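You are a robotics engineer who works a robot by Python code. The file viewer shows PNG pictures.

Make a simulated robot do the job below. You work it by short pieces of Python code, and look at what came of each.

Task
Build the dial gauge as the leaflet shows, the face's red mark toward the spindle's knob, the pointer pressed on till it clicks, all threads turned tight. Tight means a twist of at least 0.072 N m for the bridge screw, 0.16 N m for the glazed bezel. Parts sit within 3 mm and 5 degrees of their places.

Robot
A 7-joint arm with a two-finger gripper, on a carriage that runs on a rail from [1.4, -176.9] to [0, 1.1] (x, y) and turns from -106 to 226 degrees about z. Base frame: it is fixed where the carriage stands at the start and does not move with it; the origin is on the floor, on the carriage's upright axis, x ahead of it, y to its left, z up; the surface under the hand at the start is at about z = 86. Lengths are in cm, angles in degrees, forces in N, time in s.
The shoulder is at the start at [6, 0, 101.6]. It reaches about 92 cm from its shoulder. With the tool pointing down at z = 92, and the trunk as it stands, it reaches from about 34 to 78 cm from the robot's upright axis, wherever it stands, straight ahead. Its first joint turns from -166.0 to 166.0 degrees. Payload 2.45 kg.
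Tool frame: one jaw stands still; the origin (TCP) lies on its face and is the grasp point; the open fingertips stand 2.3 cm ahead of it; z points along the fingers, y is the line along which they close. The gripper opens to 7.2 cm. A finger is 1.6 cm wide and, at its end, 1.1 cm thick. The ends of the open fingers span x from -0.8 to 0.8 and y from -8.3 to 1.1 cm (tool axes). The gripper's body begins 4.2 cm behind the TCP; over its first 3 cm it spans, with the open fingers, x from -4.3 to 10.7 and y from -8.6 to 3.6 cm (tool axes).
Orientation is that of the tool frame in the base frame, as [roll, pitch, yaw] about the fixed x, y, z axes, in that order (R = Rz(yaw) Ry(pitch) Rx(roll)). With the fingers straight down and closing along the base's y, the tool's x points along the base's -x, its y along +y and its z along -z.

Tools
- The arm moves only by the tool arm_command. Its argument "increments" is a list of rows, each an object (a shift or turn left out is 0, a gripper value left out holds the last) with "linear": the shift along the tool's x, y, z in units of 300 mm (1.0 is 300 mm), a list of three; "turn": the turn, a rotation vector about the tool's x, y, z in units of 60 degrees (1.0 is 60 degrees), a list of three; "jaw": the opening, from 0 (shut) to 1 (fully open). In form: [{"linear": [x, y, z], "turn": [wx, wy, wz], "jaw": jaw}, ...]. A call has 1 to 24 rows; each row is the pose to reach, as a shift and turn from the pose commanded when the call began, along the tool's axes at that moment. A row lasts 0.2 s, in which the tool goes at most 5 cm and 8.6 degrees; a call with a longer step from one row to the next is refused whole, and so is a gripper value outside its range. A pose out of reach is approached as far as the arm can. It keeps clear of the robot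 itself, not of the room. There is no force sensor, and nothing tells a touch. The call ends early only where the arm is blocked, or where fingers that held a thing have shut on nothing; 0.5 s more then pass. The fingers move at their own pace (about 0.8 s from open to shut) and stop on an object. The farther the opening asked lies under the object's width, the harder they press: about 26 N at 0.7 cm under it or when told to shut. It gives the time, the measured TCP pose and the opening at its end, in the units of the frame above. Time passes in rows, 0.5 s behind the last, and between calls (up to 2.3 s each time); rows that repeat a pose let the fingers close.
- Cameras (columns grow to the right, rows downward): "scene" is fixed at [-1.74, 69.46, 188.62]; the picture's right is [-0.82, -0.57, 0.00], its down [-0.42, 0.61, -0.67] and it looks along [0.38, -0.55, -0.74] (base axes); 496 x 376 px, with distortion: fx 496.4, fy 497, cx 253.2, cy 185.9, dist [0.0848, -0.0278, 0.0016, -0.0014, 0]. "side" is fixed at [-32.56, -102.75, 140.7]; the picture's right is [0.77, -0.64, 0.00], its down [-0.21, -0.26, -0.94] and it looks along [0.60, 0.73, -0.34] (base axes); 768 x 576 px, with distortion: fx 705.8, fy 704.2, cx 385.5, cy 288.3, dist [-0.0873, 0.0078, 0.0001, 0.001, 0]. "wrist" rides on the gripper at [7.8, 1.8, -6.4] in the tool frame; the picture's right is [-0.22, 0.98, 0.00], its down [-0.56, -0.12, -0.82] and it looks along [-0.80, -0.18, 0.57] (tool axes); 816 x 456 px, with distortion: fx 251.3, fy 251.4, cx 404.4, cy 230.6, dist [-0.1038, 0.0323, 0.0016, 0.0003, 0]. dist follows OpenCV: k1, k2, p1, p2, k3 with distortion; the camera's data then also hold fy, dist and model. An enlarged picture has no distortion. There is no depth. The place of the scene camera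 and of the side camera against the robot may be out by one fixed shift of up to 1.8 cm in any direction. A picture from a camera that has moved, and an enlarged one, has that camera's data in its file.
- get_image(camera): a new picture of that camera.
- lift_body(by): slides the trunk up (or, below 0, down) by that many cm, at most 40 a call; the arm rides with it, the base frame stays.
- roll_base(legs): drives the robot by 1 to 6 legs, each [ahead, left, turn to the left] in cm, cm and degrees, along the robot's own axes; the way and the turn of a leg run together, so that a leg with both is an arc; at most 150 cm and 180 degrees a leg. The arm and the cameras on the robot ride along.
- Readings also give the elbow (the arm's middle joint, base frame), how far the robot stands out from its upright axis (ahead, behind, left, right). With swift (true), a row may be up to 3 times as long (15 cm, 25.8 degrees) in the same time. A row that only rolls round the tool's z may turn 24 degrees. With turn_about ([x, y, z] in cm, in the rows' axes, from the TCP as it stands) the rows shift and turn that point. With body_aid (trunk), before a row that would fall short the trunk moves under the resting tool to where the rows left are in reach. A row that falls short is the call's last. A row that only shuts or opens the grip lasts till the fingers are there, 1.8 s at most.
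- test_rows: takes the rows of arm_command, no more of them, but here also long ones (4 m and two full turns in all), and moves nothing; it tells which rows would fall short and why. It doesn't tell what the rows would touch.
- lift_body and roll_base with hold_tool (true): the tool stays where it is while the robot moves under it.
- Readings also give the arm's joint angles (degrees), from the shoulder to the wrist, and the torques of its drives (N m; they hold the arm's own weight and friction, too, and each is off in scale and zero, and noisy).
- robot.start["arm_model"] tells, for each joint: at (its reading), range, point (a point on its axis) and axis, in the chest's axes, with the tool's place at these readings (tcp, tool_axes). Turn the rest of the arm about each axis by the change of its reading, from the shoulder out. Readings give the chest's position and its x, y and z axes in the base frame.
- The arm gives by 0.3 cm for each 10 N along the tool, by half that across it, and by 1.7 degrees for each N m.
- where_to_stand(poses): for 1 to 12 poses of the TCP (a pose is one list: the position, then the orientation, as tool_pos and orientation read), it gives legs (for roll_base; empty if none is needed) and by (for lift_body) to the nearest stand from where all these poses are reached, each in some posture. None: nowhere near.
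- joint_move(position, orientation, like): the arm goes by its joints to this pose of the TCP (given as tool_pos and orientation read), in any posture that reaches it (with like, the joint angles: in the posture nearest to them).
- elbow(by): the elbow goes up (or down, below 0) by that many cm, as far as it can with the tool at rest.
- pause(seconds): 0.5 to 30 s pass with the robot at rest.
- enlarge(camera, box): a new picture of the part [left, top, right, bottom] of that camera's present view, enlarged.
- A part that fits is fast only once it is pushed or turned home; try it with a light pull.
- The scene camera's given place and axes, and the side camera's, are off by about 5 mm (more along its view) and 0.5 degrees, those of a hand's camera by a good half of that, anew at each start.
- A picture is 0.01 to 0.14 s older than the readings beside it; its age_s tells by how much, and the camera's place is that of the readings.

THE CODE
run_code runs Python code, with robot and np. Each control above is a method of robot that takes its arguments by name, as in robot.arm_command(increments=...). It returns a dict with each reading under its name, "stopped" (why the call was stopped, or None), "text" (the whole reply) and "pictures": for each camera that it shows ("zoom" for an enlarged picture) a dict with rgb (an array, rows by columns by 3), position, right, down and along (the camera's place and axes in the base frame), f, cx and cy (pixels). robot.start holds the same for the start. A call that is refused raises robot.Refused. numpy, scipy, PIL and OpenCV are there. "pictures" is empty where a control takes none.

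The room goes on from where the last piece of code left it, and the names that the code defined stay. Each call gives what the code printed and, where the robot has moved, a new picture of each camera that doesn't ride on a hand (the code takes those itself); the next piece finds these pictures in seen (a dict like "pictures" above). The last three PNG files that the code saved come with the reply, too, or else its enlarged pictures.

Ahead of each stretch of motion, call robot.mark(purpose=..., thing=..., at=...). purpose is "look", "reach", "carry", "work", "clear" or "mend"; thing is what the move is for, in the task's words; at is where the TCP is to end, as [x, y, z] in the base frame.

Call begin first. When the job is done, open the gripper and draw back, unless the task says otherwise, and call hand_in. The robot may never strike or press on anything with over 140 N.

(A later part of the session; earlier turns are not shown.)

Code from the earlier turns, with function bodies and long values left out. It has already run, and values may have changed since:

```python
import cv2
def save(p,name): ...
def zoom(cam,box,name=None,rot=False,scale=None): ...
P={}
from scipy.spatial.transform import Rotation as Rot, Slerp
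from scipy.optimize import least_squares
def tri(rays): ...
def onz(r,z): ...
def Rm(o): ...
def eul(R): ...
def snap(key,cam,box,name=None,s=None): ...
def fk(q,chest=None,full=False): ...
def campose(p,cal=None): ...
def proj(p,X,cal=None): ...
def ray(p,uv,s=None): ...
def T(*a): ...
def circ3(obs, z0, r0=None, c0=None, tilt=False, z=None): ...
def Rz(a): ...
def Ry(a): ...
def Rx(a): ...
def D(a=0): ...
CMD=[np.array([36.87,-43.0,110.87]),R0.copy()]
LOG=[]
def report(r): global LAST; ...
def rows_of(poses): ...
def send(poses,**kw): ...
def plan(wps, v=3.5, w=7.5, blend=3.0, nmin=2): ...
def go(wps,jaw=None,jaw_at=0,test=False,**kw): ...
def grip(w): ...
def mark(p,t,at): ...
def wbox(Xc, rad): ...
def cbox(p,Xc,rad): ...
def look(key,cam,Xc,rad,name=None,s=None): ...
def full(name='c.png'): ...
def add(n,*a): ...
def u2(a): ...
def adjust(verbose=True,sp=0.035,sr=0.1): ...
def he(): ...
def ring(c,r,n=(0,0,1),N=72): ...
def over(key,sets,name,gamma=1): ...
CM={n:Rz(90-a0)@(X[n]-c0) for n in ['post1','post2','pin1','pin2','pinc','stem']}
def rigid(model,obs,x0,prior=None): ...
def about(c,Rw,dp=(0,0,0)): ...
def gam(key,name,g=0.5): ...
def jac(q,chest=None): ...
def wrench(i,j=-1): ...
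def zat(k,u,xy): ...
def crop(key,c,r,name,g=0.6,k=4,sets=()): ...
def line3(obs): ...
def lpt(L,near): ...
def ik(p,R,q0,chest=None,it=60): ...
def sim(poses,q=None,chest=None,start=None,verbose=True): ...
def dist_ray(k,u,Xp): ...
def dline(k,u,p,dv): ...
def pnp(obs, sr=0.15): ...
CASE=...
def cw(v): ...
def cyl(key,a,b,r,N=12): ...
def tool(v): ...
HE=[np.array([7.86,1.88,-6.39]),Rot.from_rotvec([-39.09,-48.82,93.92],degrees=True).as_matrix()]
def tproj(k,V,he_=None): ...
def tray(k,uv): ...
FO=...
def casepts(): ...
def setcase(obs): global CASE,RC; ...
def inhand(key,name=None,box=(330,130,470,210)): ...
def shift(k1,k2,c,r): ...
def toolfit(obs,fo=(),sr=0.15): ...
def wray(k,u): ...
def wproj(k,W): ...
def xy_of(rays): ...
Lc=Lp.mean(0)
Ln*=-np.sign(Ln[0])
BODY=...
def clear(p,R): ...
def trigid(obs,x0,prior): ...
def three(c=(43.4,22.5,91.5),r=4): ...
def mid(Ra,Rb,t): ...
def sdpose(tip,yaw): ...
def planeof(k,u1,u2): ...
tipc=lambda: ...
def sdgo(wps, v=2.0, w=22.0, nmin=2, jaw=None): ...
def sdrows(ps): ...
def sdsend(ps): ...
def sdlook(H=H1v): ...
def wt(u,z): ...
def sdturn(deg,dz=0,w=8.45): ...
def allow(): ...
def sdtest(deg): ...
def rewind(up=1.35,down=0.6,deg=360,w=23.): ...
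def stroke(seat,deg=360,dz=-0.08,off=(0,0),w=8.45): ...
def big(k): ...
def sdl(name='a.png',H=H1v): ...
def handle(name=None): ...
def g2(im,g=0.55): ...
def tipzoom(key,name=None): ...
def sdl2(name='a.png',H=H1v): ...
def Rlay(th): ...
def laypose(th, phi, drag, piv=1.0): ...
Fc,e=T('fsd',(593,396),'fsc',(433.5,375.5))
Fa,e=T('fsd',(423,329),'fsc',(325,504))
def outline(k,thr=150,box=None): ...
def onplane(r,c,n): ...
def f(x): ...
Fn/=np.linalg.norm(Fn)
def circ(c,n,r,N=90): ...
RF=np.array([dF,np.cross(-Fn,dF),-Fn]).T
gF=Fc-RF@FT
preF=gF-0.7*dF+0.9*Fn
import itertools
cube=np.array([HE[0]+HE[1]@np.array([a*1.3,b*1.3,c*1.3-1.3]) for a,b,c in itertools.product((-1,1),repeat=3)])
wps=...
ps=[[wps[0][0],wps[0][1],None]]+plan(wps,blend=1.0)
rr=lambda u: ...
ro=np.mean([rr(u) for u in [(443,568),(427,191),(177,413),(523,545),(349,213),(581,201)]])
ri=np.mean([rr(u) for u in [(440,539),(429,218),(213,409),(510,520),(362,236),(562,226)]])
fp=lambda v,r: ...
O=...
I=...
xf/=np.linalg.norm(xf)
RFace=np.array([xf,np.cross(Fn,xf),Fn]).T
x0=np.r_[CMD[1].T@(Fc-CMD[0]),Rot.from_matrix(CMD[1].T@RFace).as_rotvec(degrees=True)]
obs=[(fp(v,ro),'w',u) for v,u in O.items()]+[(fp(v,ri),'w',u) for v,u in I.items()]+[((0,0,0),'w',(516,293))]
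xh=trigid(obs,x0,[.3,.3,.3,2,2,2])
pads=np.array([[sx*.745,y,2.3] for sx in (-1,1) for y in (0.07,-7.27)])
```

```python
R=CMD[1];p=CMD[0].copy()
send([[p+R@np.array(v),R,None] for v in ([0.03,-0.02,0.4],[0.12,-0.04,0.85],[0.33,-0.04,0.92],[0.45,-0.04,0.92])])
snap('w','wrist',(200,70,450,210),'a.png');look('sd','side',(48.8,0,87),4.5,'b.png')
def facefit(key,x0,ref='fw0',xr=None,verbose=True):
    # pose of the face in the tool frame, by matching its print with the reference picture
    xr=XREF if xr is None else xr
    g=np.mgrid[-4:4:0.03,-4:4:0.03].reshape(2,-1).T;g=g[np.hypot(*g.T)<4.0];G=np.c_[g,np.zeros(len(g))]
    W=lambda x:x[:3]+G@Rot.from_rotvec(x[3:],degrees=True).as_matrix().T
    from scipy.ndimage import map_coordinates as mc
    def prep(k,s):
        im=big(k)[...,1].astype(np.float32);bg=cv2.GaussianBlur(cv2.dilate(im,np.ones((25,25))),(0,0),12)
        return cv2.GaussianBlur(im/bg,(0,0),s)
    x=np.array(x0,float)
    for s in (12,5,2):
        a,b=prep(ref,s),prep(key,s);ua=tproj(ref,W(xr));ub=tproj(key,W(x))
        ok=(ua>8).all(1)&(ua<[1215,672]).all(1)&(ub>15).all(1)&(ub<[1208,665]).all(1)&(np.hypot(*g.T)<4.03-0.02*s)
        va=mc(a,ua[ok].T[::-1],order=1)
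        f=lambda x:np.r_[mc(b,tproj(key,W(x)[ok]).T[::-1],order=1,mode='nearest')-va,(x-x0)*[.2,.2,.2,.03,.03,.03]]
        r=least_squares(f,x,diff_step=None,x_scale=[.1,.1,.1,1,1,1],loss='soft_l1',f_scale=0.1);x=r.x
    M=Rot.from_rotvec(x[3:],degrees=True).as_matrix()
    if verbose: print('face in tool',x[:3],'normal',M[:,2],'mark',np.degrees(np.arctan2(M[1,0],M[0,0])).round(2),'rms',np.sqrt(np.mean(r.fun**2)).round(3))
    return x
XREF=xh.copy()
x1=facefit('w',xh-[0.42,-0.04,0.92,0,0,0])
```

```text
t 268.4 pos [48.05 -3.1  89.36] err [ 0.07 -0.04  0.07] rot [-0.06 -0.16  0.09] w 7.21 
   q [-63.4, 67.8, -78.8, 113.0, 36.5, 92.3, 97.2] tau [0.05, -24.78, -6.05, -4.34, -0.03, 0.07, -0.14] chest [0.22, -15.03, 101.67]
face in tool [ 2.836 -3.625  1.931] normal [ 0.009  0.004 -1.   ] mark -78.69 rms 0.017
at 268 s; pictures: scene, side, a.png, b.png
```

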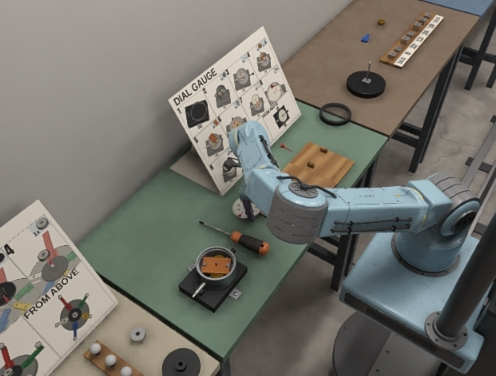

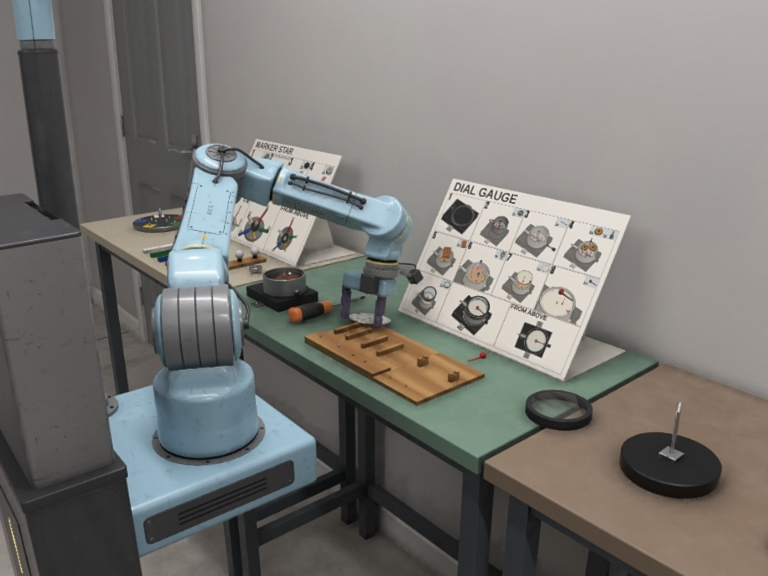

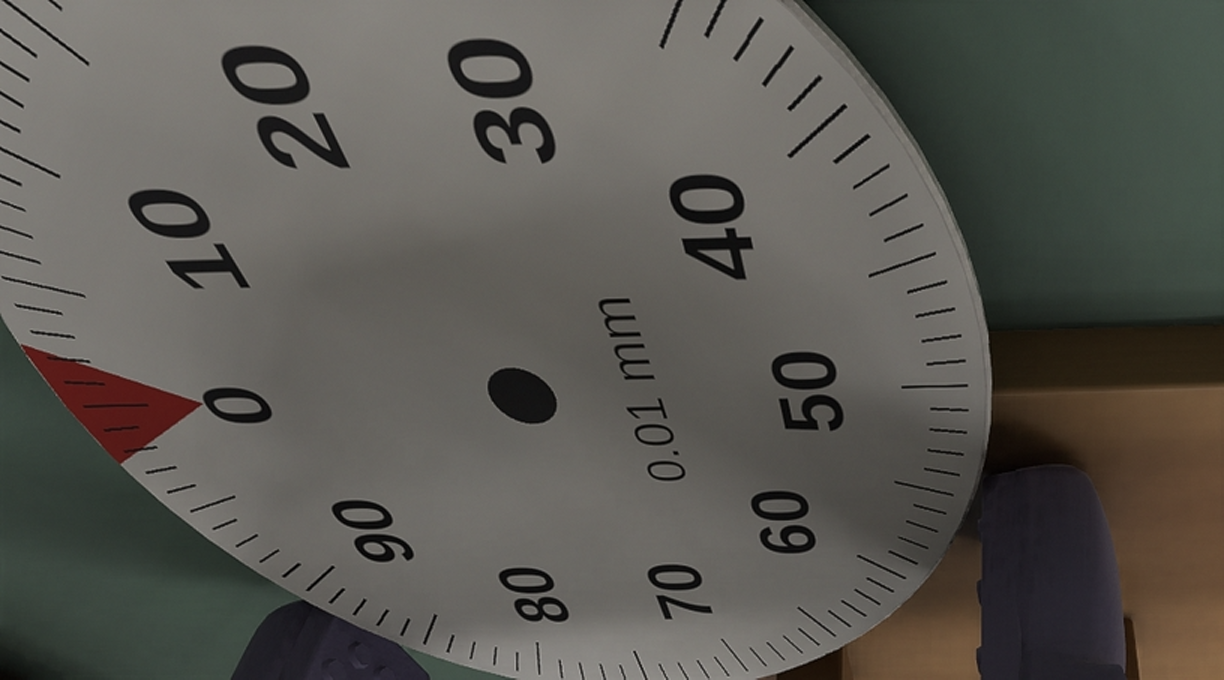

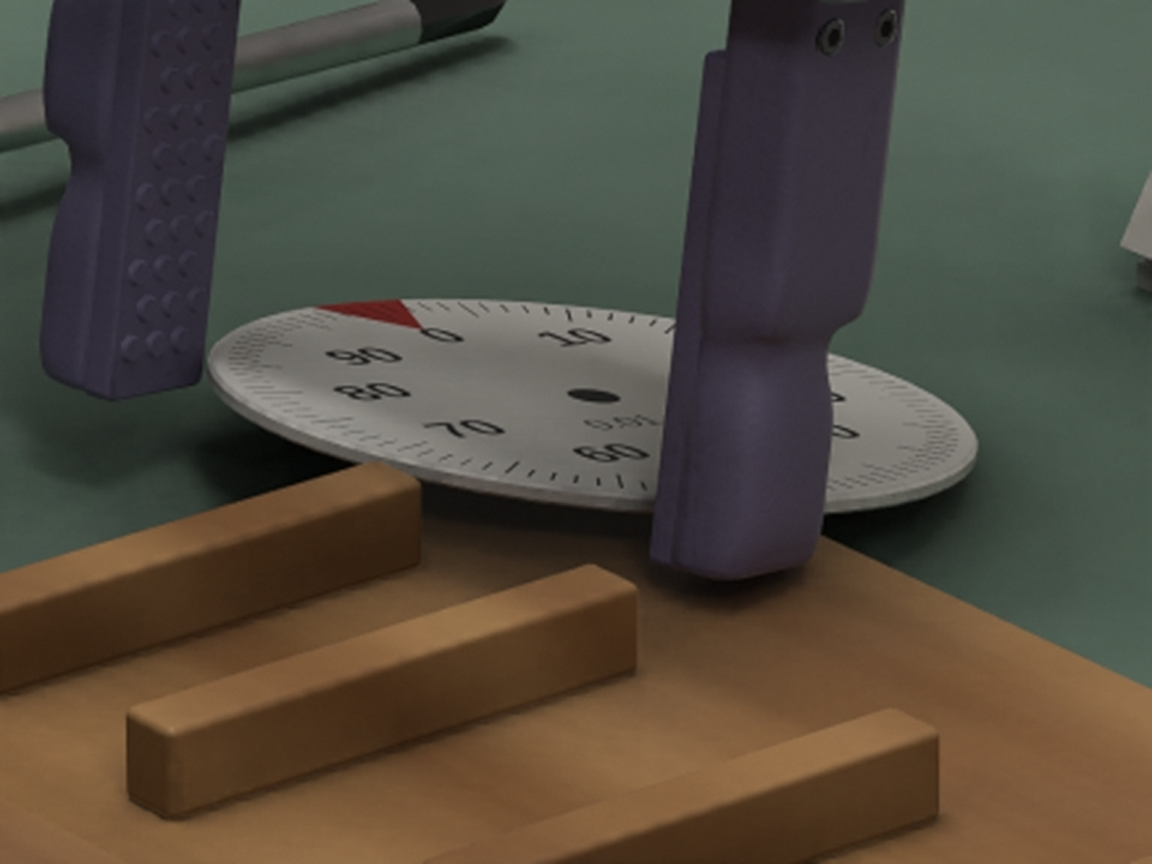

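```python
grip(6.7)
snap('w','wrist',(200,70,450,210),'a.png');look('sd','side',(48.8,0,87),4.5,'b.png')
x2=facefit('w',x1)
```

```text
t 269.2 pos [48.04 -3.1  89.36] err [ 0.06 -0.04  0.07] rot [-0.06 -0.16  0.09] w 6.97 
   q [-63.4, 67.8, -78.8, 113.0, 36.5, 92.3, 97.2] tau [0.36, -24.59, -6.28, -2.78, -0.1, 0.1, -0.15] chest [0.21, -15.03, 101.67]
face in tool [ 2.861 -3.512  1.922] normal [ 0.006  0.004 -1.   ] mark -79.4 rms 0.015
at 269 s; pictures: scene, side, a.png, b.png
```

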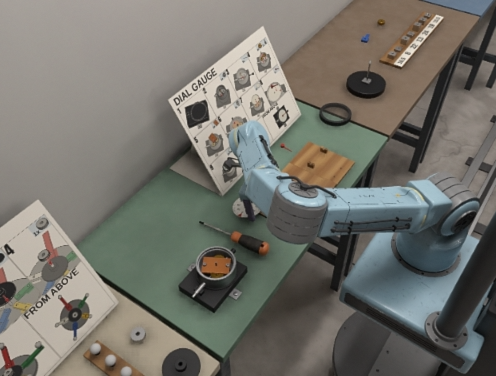

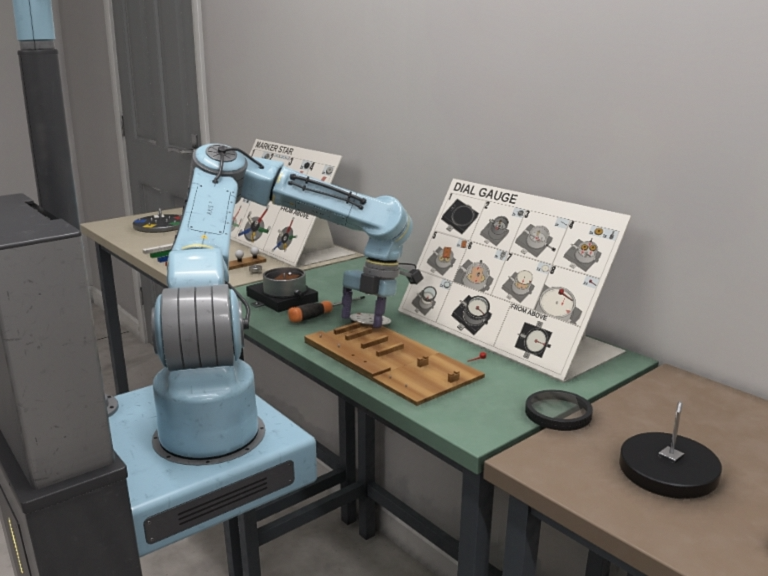

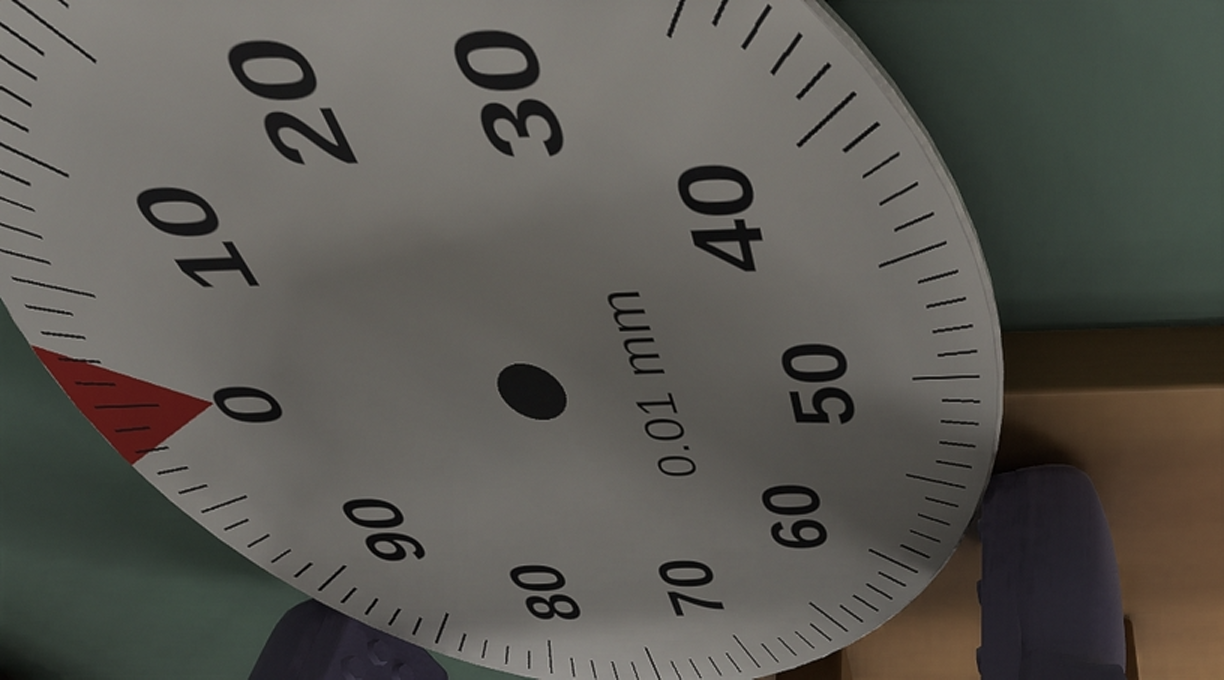

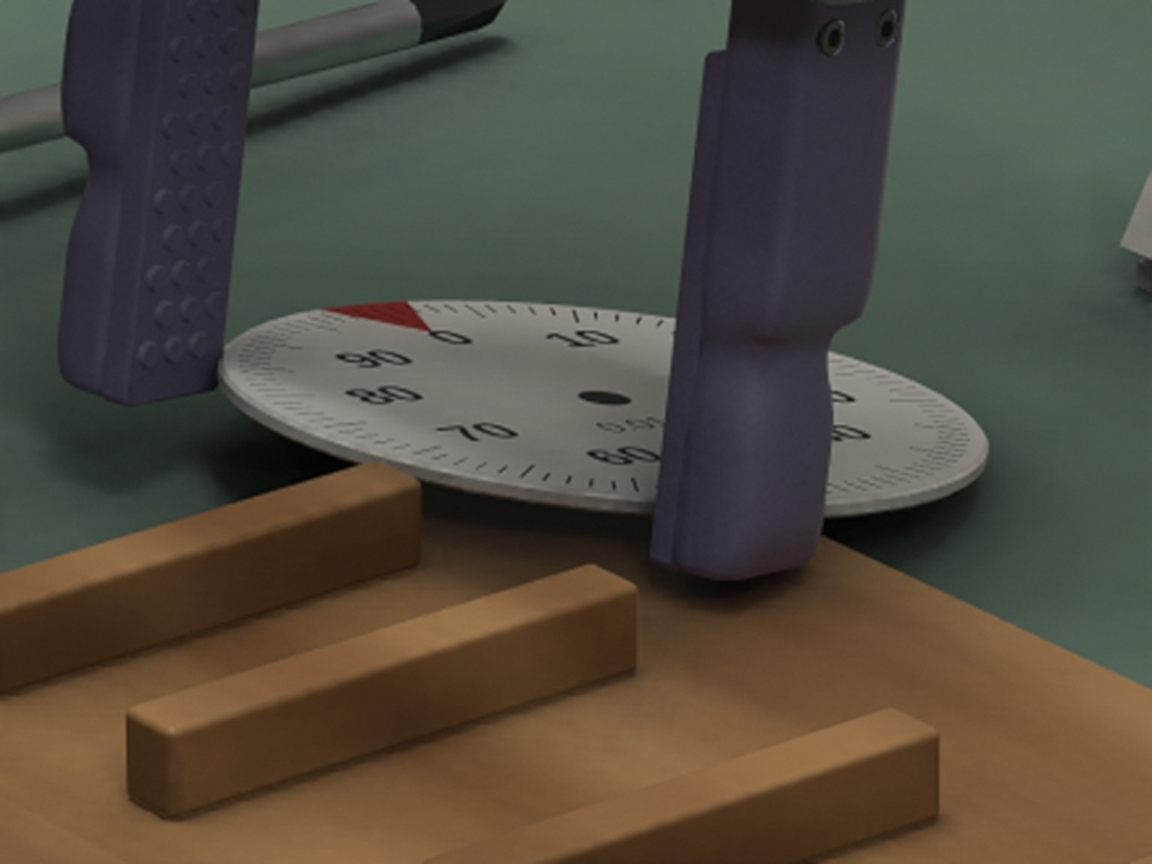

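```python
mark('carry','face',[45.5,26.6,94.5])
go([(CMD[0]+np.array([-0.3,0.1,1.3]),CMD[1])],v=1.2)
snap('w','wrist',(200,70,450,210));look('sd','side',(48.8,0,88),4.5,'b.png')
x3=facefit('w',x2)
look('csd','side',(43.45,22.5,91.7),4,'a.png');look('csc','scene',(43.45,22.5,91),7,'c.png')
```

```text
t 270.2 pos [47.75 -3.   90.62] err [ 0.07 -0.04  0.03] rot [-0.06 -0.16  0.09] w 6.97 
   q [-64.2, 66.3, -79.8, 113.2, 34.6, 92.9, 97.7] tau [-0.63, -25.48, -6.52, -3.89, -0.1, 0.19, -0.13] chest [0.21, -15.04, 101.67]
face in tool [ 2.86  -3.51   1.923] normal [ 0.006  0.004 -1.   ] mark -79.39 rms 0.016
at 270 s; pictures: scene, side, b.png, a.png, c.png
```

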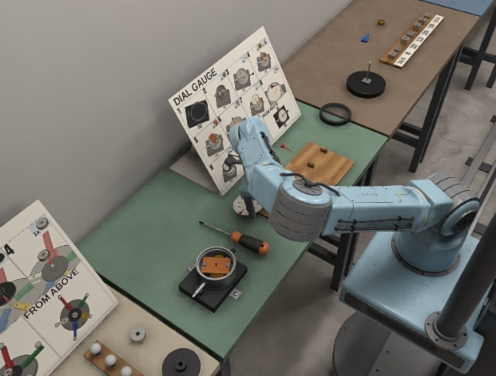

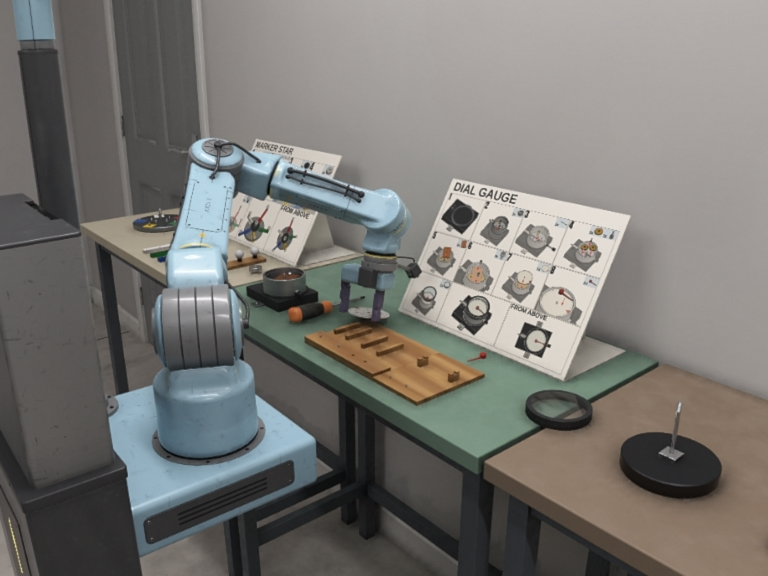

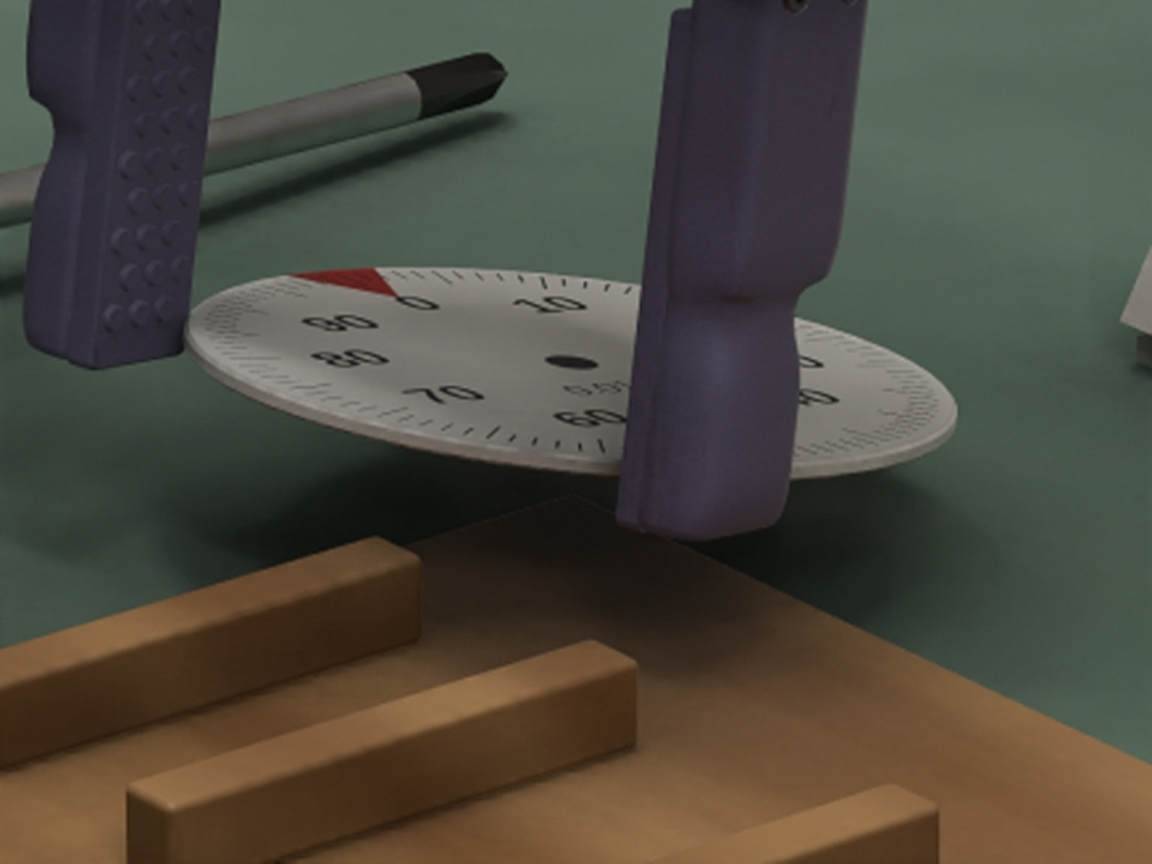

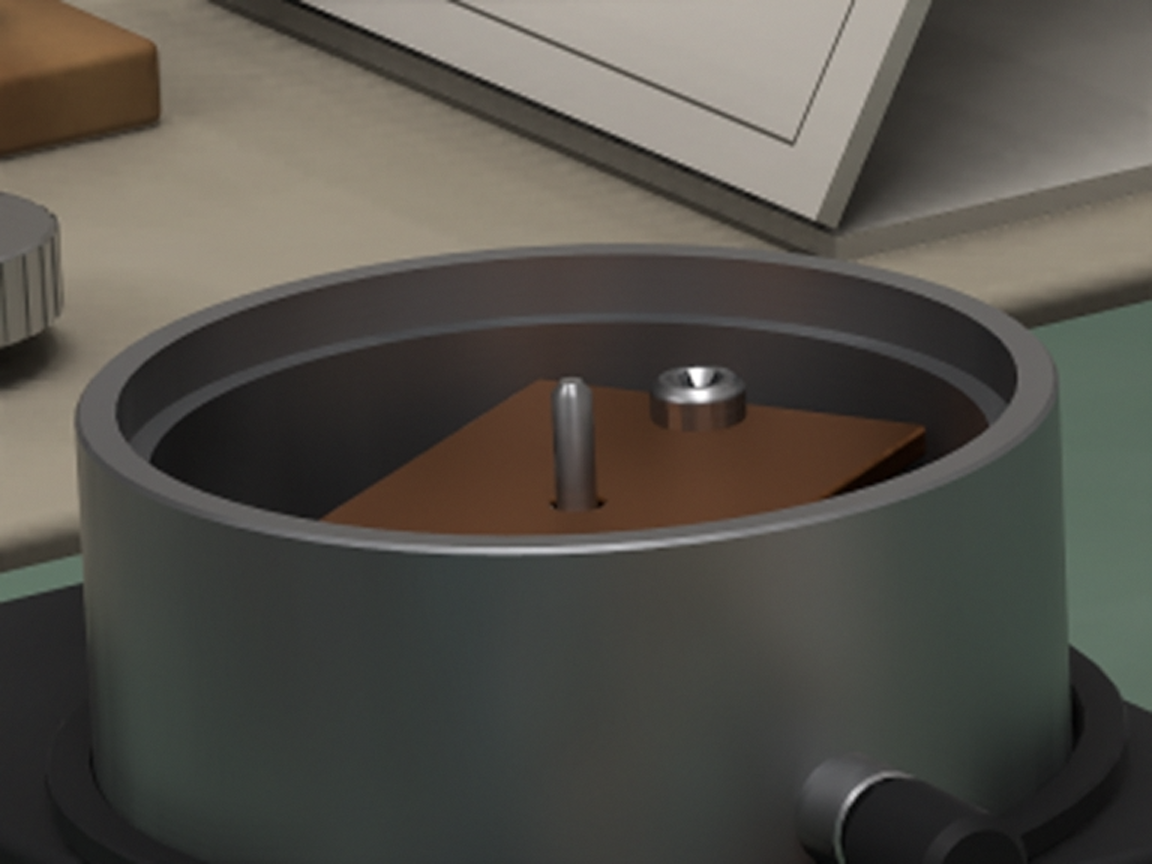

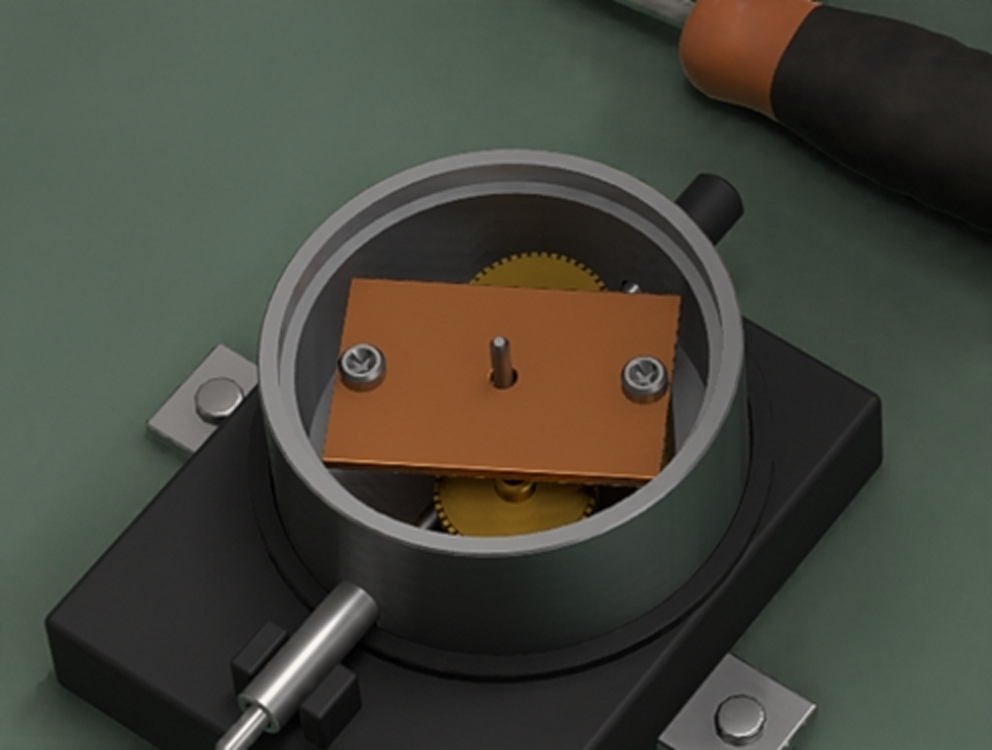

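```python
pin,e=T('csd',(572,380),'csc',(499,342.5));print('pinion',pin,e)
rimo=[('csd',(76,422)),('csd',(1058,376)),('csd',(620,243)),('csd',(300,279)),('csd',(900,271)),('csc',(258,362)),('csc',(746,332)),('csc',(515,149)),('csc',(340,213)),('csc',(660,194))]
rimi=[('csd',(117,418)),('csd',(1017,376)),('csd',(620,253)),('csc',(279,360)),('csc',(724,335)),('csc',(512,166)),('csc',(500,537))]
def f(x): return [np.linalg.norm(onz(ray(k,u),x[2])[:2]-x[:2])-x[3] for k,u in rimo]+[np.linalg.norm(onz(ray(k,u),x[2])[:2]-x[:2])-x[4] for k,u in rimi]
s=least_squares(f,[43.4,22.5,92.04,4.6,4.2],loss='soft_l1',f_scale=0.03);print(s.x,s.fun.round(2))
CC=s.x[:3].copy();ez=np.array([0,0,1.])
kn=onz(ray('csc',(260,712)),CM['knob'][2]+CASE[2] if 'knob' in CM else 89.2);print(CM,CASE,kn)
over('csd',[circ(CC,ez,s.x[3]),circ(CC,ez,s.x[4]),circ(CC-0.6*ez,ez,s.x[4])],'a.png')
```

```text
pinion [43.406 22.566 92.193] [0.006, 0.006]
[43.355 22.568 92.099  4.575  4.205] [ 0.    0.03 -0.01 -0.03  0.03  0.02  0.06 -0.01 -0.09 -0.04 -0.01  0.01  0.04 -0.01  0.01 -0.04 -0.01]
{'post1': array([2.303, 1.429, 2.238]), 'post2': array([-2.3  , -1.414,  2.244]), 'pin1': array([-1.331,  1.372,  1.927]), 'pin2': array([ 0.735, -1.81 ,  1.93 ]), 'pinc': array([0.005, 0.005, 1.96 ]), 'stem': array([0. , 7.6, 0.8]), 'bush': array([ 0. , -5.3,  0.8])} [43.461 22.511 88.44  -0.001  0.001  0.893] [43.413 30.09  89.2  ]
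at 270 s; pictures: a.png
```

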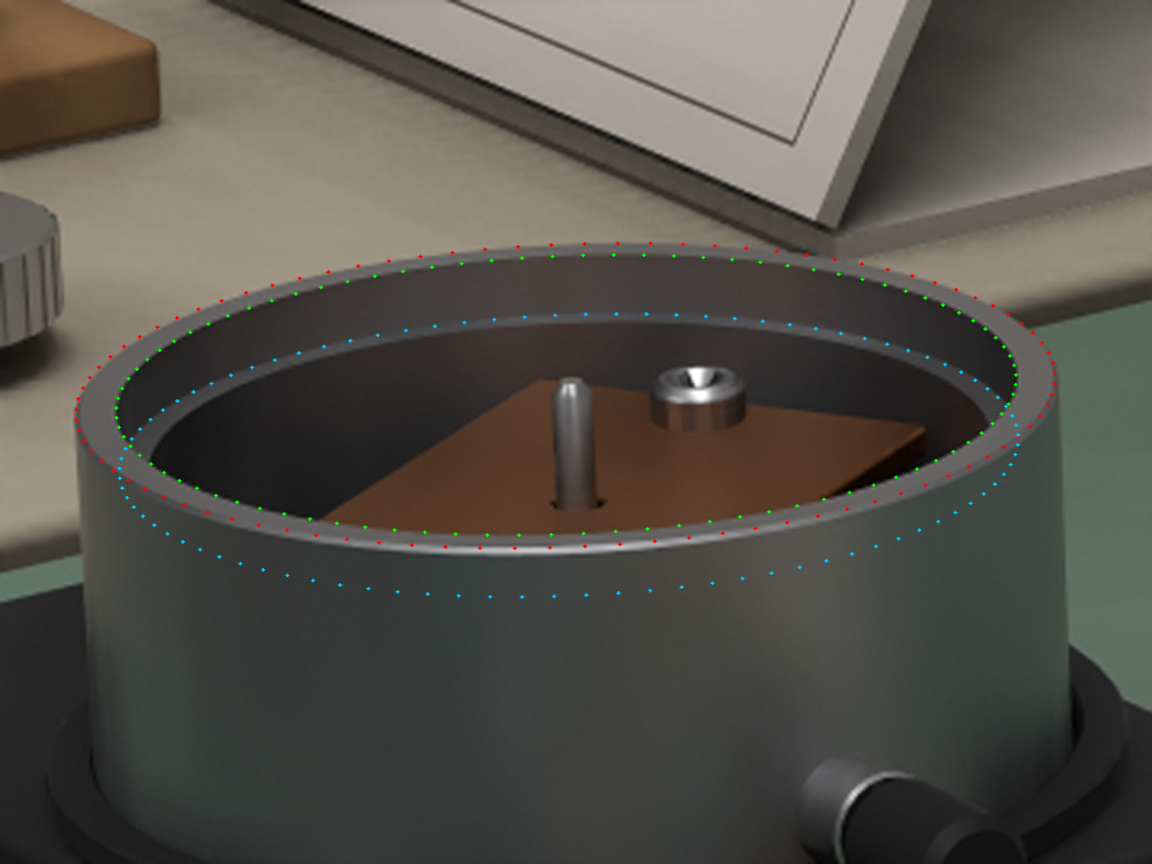

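```python
FH=(x3[:3].copy(),Rot.from_rotvec(x3[3:],degrees=True).as_matrix())
def facepose(c,mk,tilt):
    Rf=Rz(mk);R=Rf@FH[1].T;far=R[:,0].copy();far[2]=0;far/=np.linalg.norm(far)
    R=Rot.from_rotvec(np.cross(ez,far)*tilt,degrees=True).as_matrix()@R
    return (np.array(c,float)-R@FH[0],R)
pf=facepose(CC,-89.8,7);far=pf[1][:,0].copy();print(far);far[2]=0;far/=np.linalg.norm(far)
FC=np.r_[CC[:2],92.29]+0.04*far
wps=[facepose([47.8,4,92.5],115,7),facepose([45,13,95],185,7),facepose(FC+[0,-0.5,2.2],255,7),facepose(FC+[0,0,0.9],270.2,7)]
sim(wps);go(wps,test=True)
print(min(min(clear(p,R).values()) for p,R,_ in plan(wps)))
mark('carry','face',facepose(FC,270.2,7)[0])
ps=plan(wps,w=8.4);print(len(ps))
go(wps,w=8.55)
snap('w','wrist',(200,70,450,210));x4=facefit('w',x3)
snap('w2','wrist',(170,20,450,200),'a.png')
look('sd','side',(43.45,22.5,91.7),4,'b.png');look('sc','scene',(43.45,22.5,92),6,'c.png')
```

```text
[-0.976 -0.186 -0.115]
[47.711 -0.371 94.755] [-69.  59. -80. 113.  32.  86.  85.] elbow [ 22.  17. 122.] wrist [ 49.   1. 113.] 
[49.076 11.421 97.255] [-75.  49. -66. 101.  23.  73.  49.] elbow [ 18.  15. 127.] wrist [ 48.  13. 115.] 
[46.194 25.352 96.745] [-74.  45. -45.  91.  15.  62.   8.] elbow [ 17.  14. 129.] wrist [ 44.  25. 115.] 
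[45.23  26.491 95.445] [-73.  44. -39.  92.  15.  58.  -3.] elbow [ 18.  13. 129.] wrist [ 43.  26. 113.] 
26 every row is in reach
2.2
24
t 275.3 pos [45.24 26.56 95.35] err [ 0.01  0.07 -0.1 ] rot [-0.21 -0.21  0.26] w 6.97 
   q [-73.1, 43.8, -39.4, 92.1, 14.8, 57.6, -2.5] tau [-0.57, -27.79, -2.63, -9.63, -0.28, -0.13, -0.06] chest [0.21, -15.04, 101.68]
face in tool [ 2.863 -3.508  1.925] normal [ 0.007  0.005 -1.   ] mark -79.37 rms 0.024
at 275 s; pictures: scene, side, a.png, b.png, c.png
```

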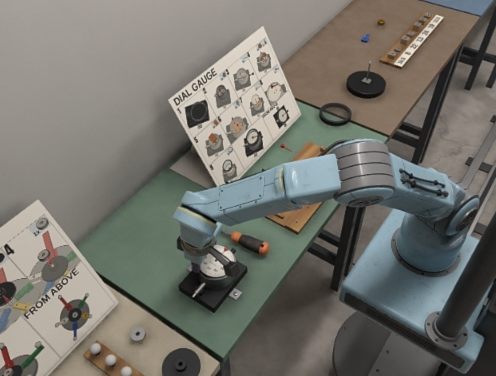

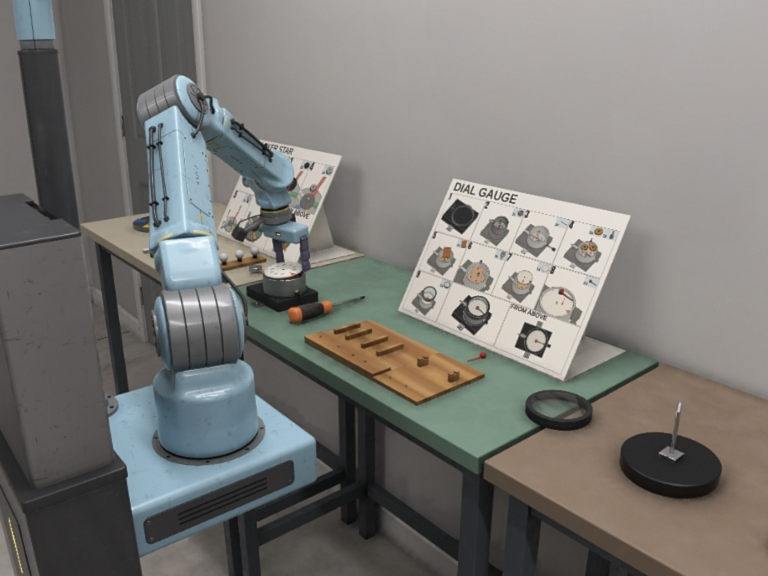

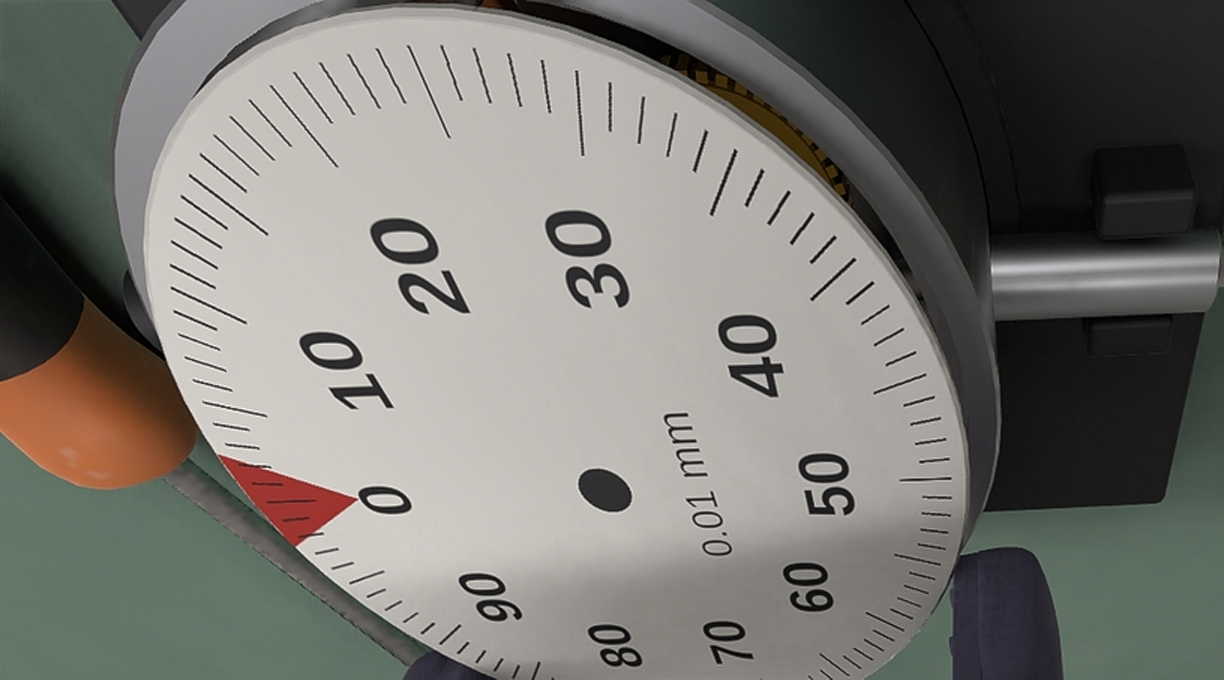

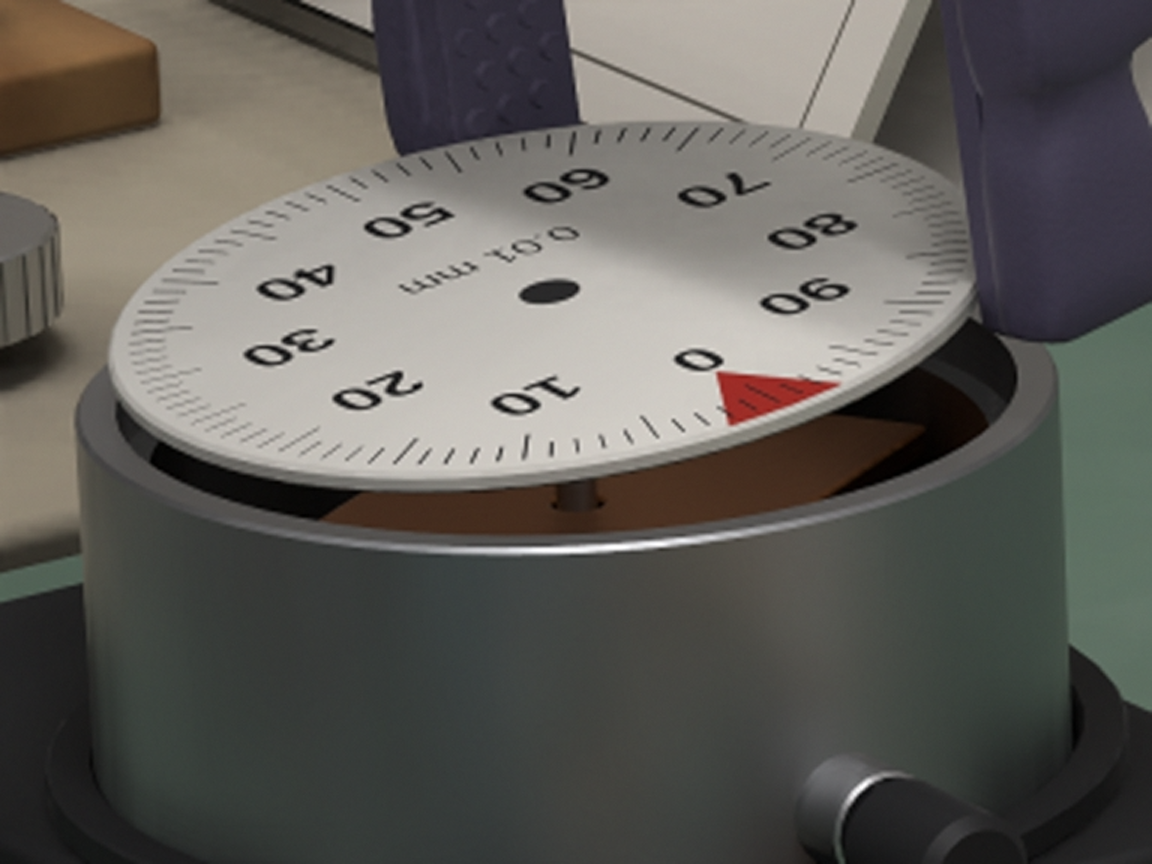

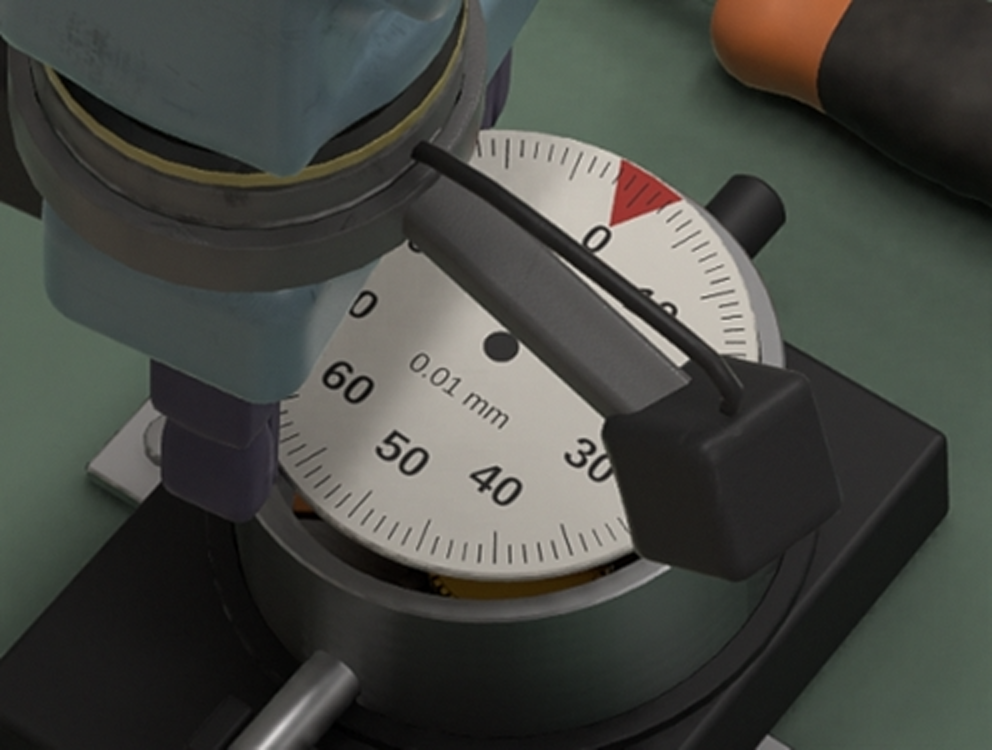

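```python
def blob(k,uv,r=45,thr=0.55):
    im=big(k).mean(2);x,y=int(uv[0]),int(uv[1]);s=im[y-r:y+r,x-r:x+r];m=(s<s.min()+thr*(np.median(s)-s.min())).astype(np.uint8)
    n,l,st,ce=cv2.connectedComponentsWithStats(m);i=1+np.argmax(st[1:,4]);return ce[i]+[x-r,y-r]
def facec():
    c=CMD[0]+CMD[1]@FH[0]+FO
    a,b=blob('sd',proj('sd',c)),blob('sc',proj('sc',c),30);m,e=T('sd',a,'sc',b);print('centre',m,e,'to go',FC-m,a,b);return m
FO=np.zeros(3)
m=facec();FO=m-(CMD[0]+CMD[1]@FH[0])
ap,e=T('sd',(717,372),'sc',(611,226));print(ap,e,np.degrees(np.arctan2(*(ap-m)[1::-1])))
```

```text
centre [43.201 22.439 93.192] [0.072, 0.072] to go [ 0.116  0.122 -0.902] [549.129 291.479] [508.169 333.466]
[43.248 19.713 93.044] [0.004, 0.004] -88.99873315634339
at 275 s; pictures: none, as the robot has not moved
```

```python
m,e=T('sd',(549.1,291.5),'sc',(501,346));print(m,e,FC-m,np.degrees(np.arctan2(*(ap-m)[1::-1])))
FO=m-(CMD[0]+CMD[1]@FH[0]);print(FO)
TP,TR=CMD[0]+FO,CMD[1]
im=big('w2').copy()
for S in (circ(CC,ez,4.575,240),circ(CC,ez,4.205,240)):
    for u in wproj('w2',S): cv2.circle(im,(int(u[0]),int(u[1])),1,(255,0,0),-1)
save(im,'a.png')
```

```text
[43.251 22.618 93.101] [0.014, 0.014] [ 0.065 -0.057 -0.811] -90.05358994610346
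[-0.065  0.057 -0.089]
at 275 s; pictures: a.png
```

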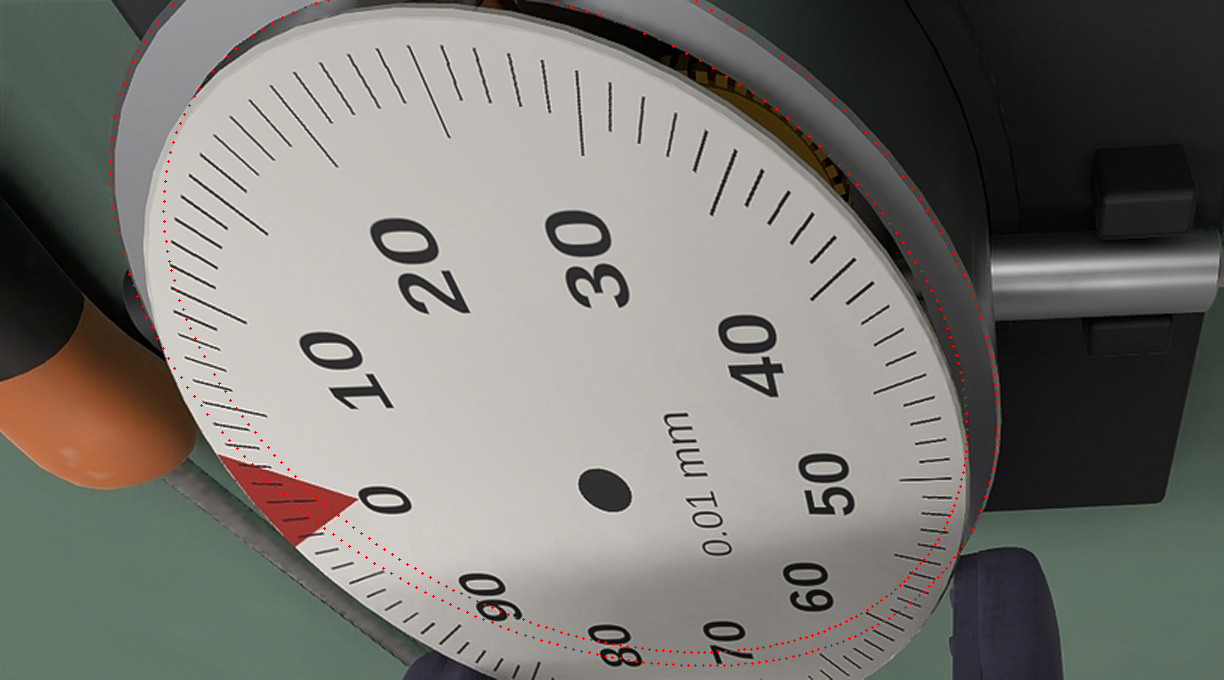

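```python
R=CMD[1];p=CMD[0].copy();i0=len(LOG)-1
send([[p+np.array(v),R,None] for v in ([0.075,-0.04,-0.12],[0.075,-0.04,-0.3],[0.075,-0.04,-0.47])])
snap('w','wrist',(200,70,450,210));x5=facefit('w',x4)
snap('w2','wrist',(170,20,450,200),'a.png')
look('sd','side',(43.45,22.5,91.7),4,'b.png');look('sc','scene',(43.45,22.5,92),6,'c.png')
def facec():
    c=CMD[0]+CMD[1]@FH[0]+FO
    a,b=blob('sd',proj('sd',c)),blob('sc',proj('sc',c),23);m,e=T('sd',a,'sc',b);print('centre',m,e,'to go',FC-m,a,b);return m
m=facec()
```

```text
t 276.3 pos [45.26 26.38 95.  ] err [-0.05 -0.07  0.02] rot [-0.21 -0.21  0.16] w 6.97 
   q [-72.8, 44.1, -39.1, 92.3, 15.3, 57.0, -2.5] tau [-0.07, -26.97, -2.65, -8.84, -0.09, -0.15, -0.05] chest [0.21, -15.03, 101.68]
face in tool [ 2.863 -3.508  1.926] normal [ 0.007  0.005 -1.   ] mark -79.37 rms 0.024
centre [43.285 22.502 92.693] [0.023, 0.023] to go [ 0.031  0.059 -0.403] [559.826 335.583] [505.016 353.895]
at 276 s; pictures: scene, side, a.png, b.png, c.png
```

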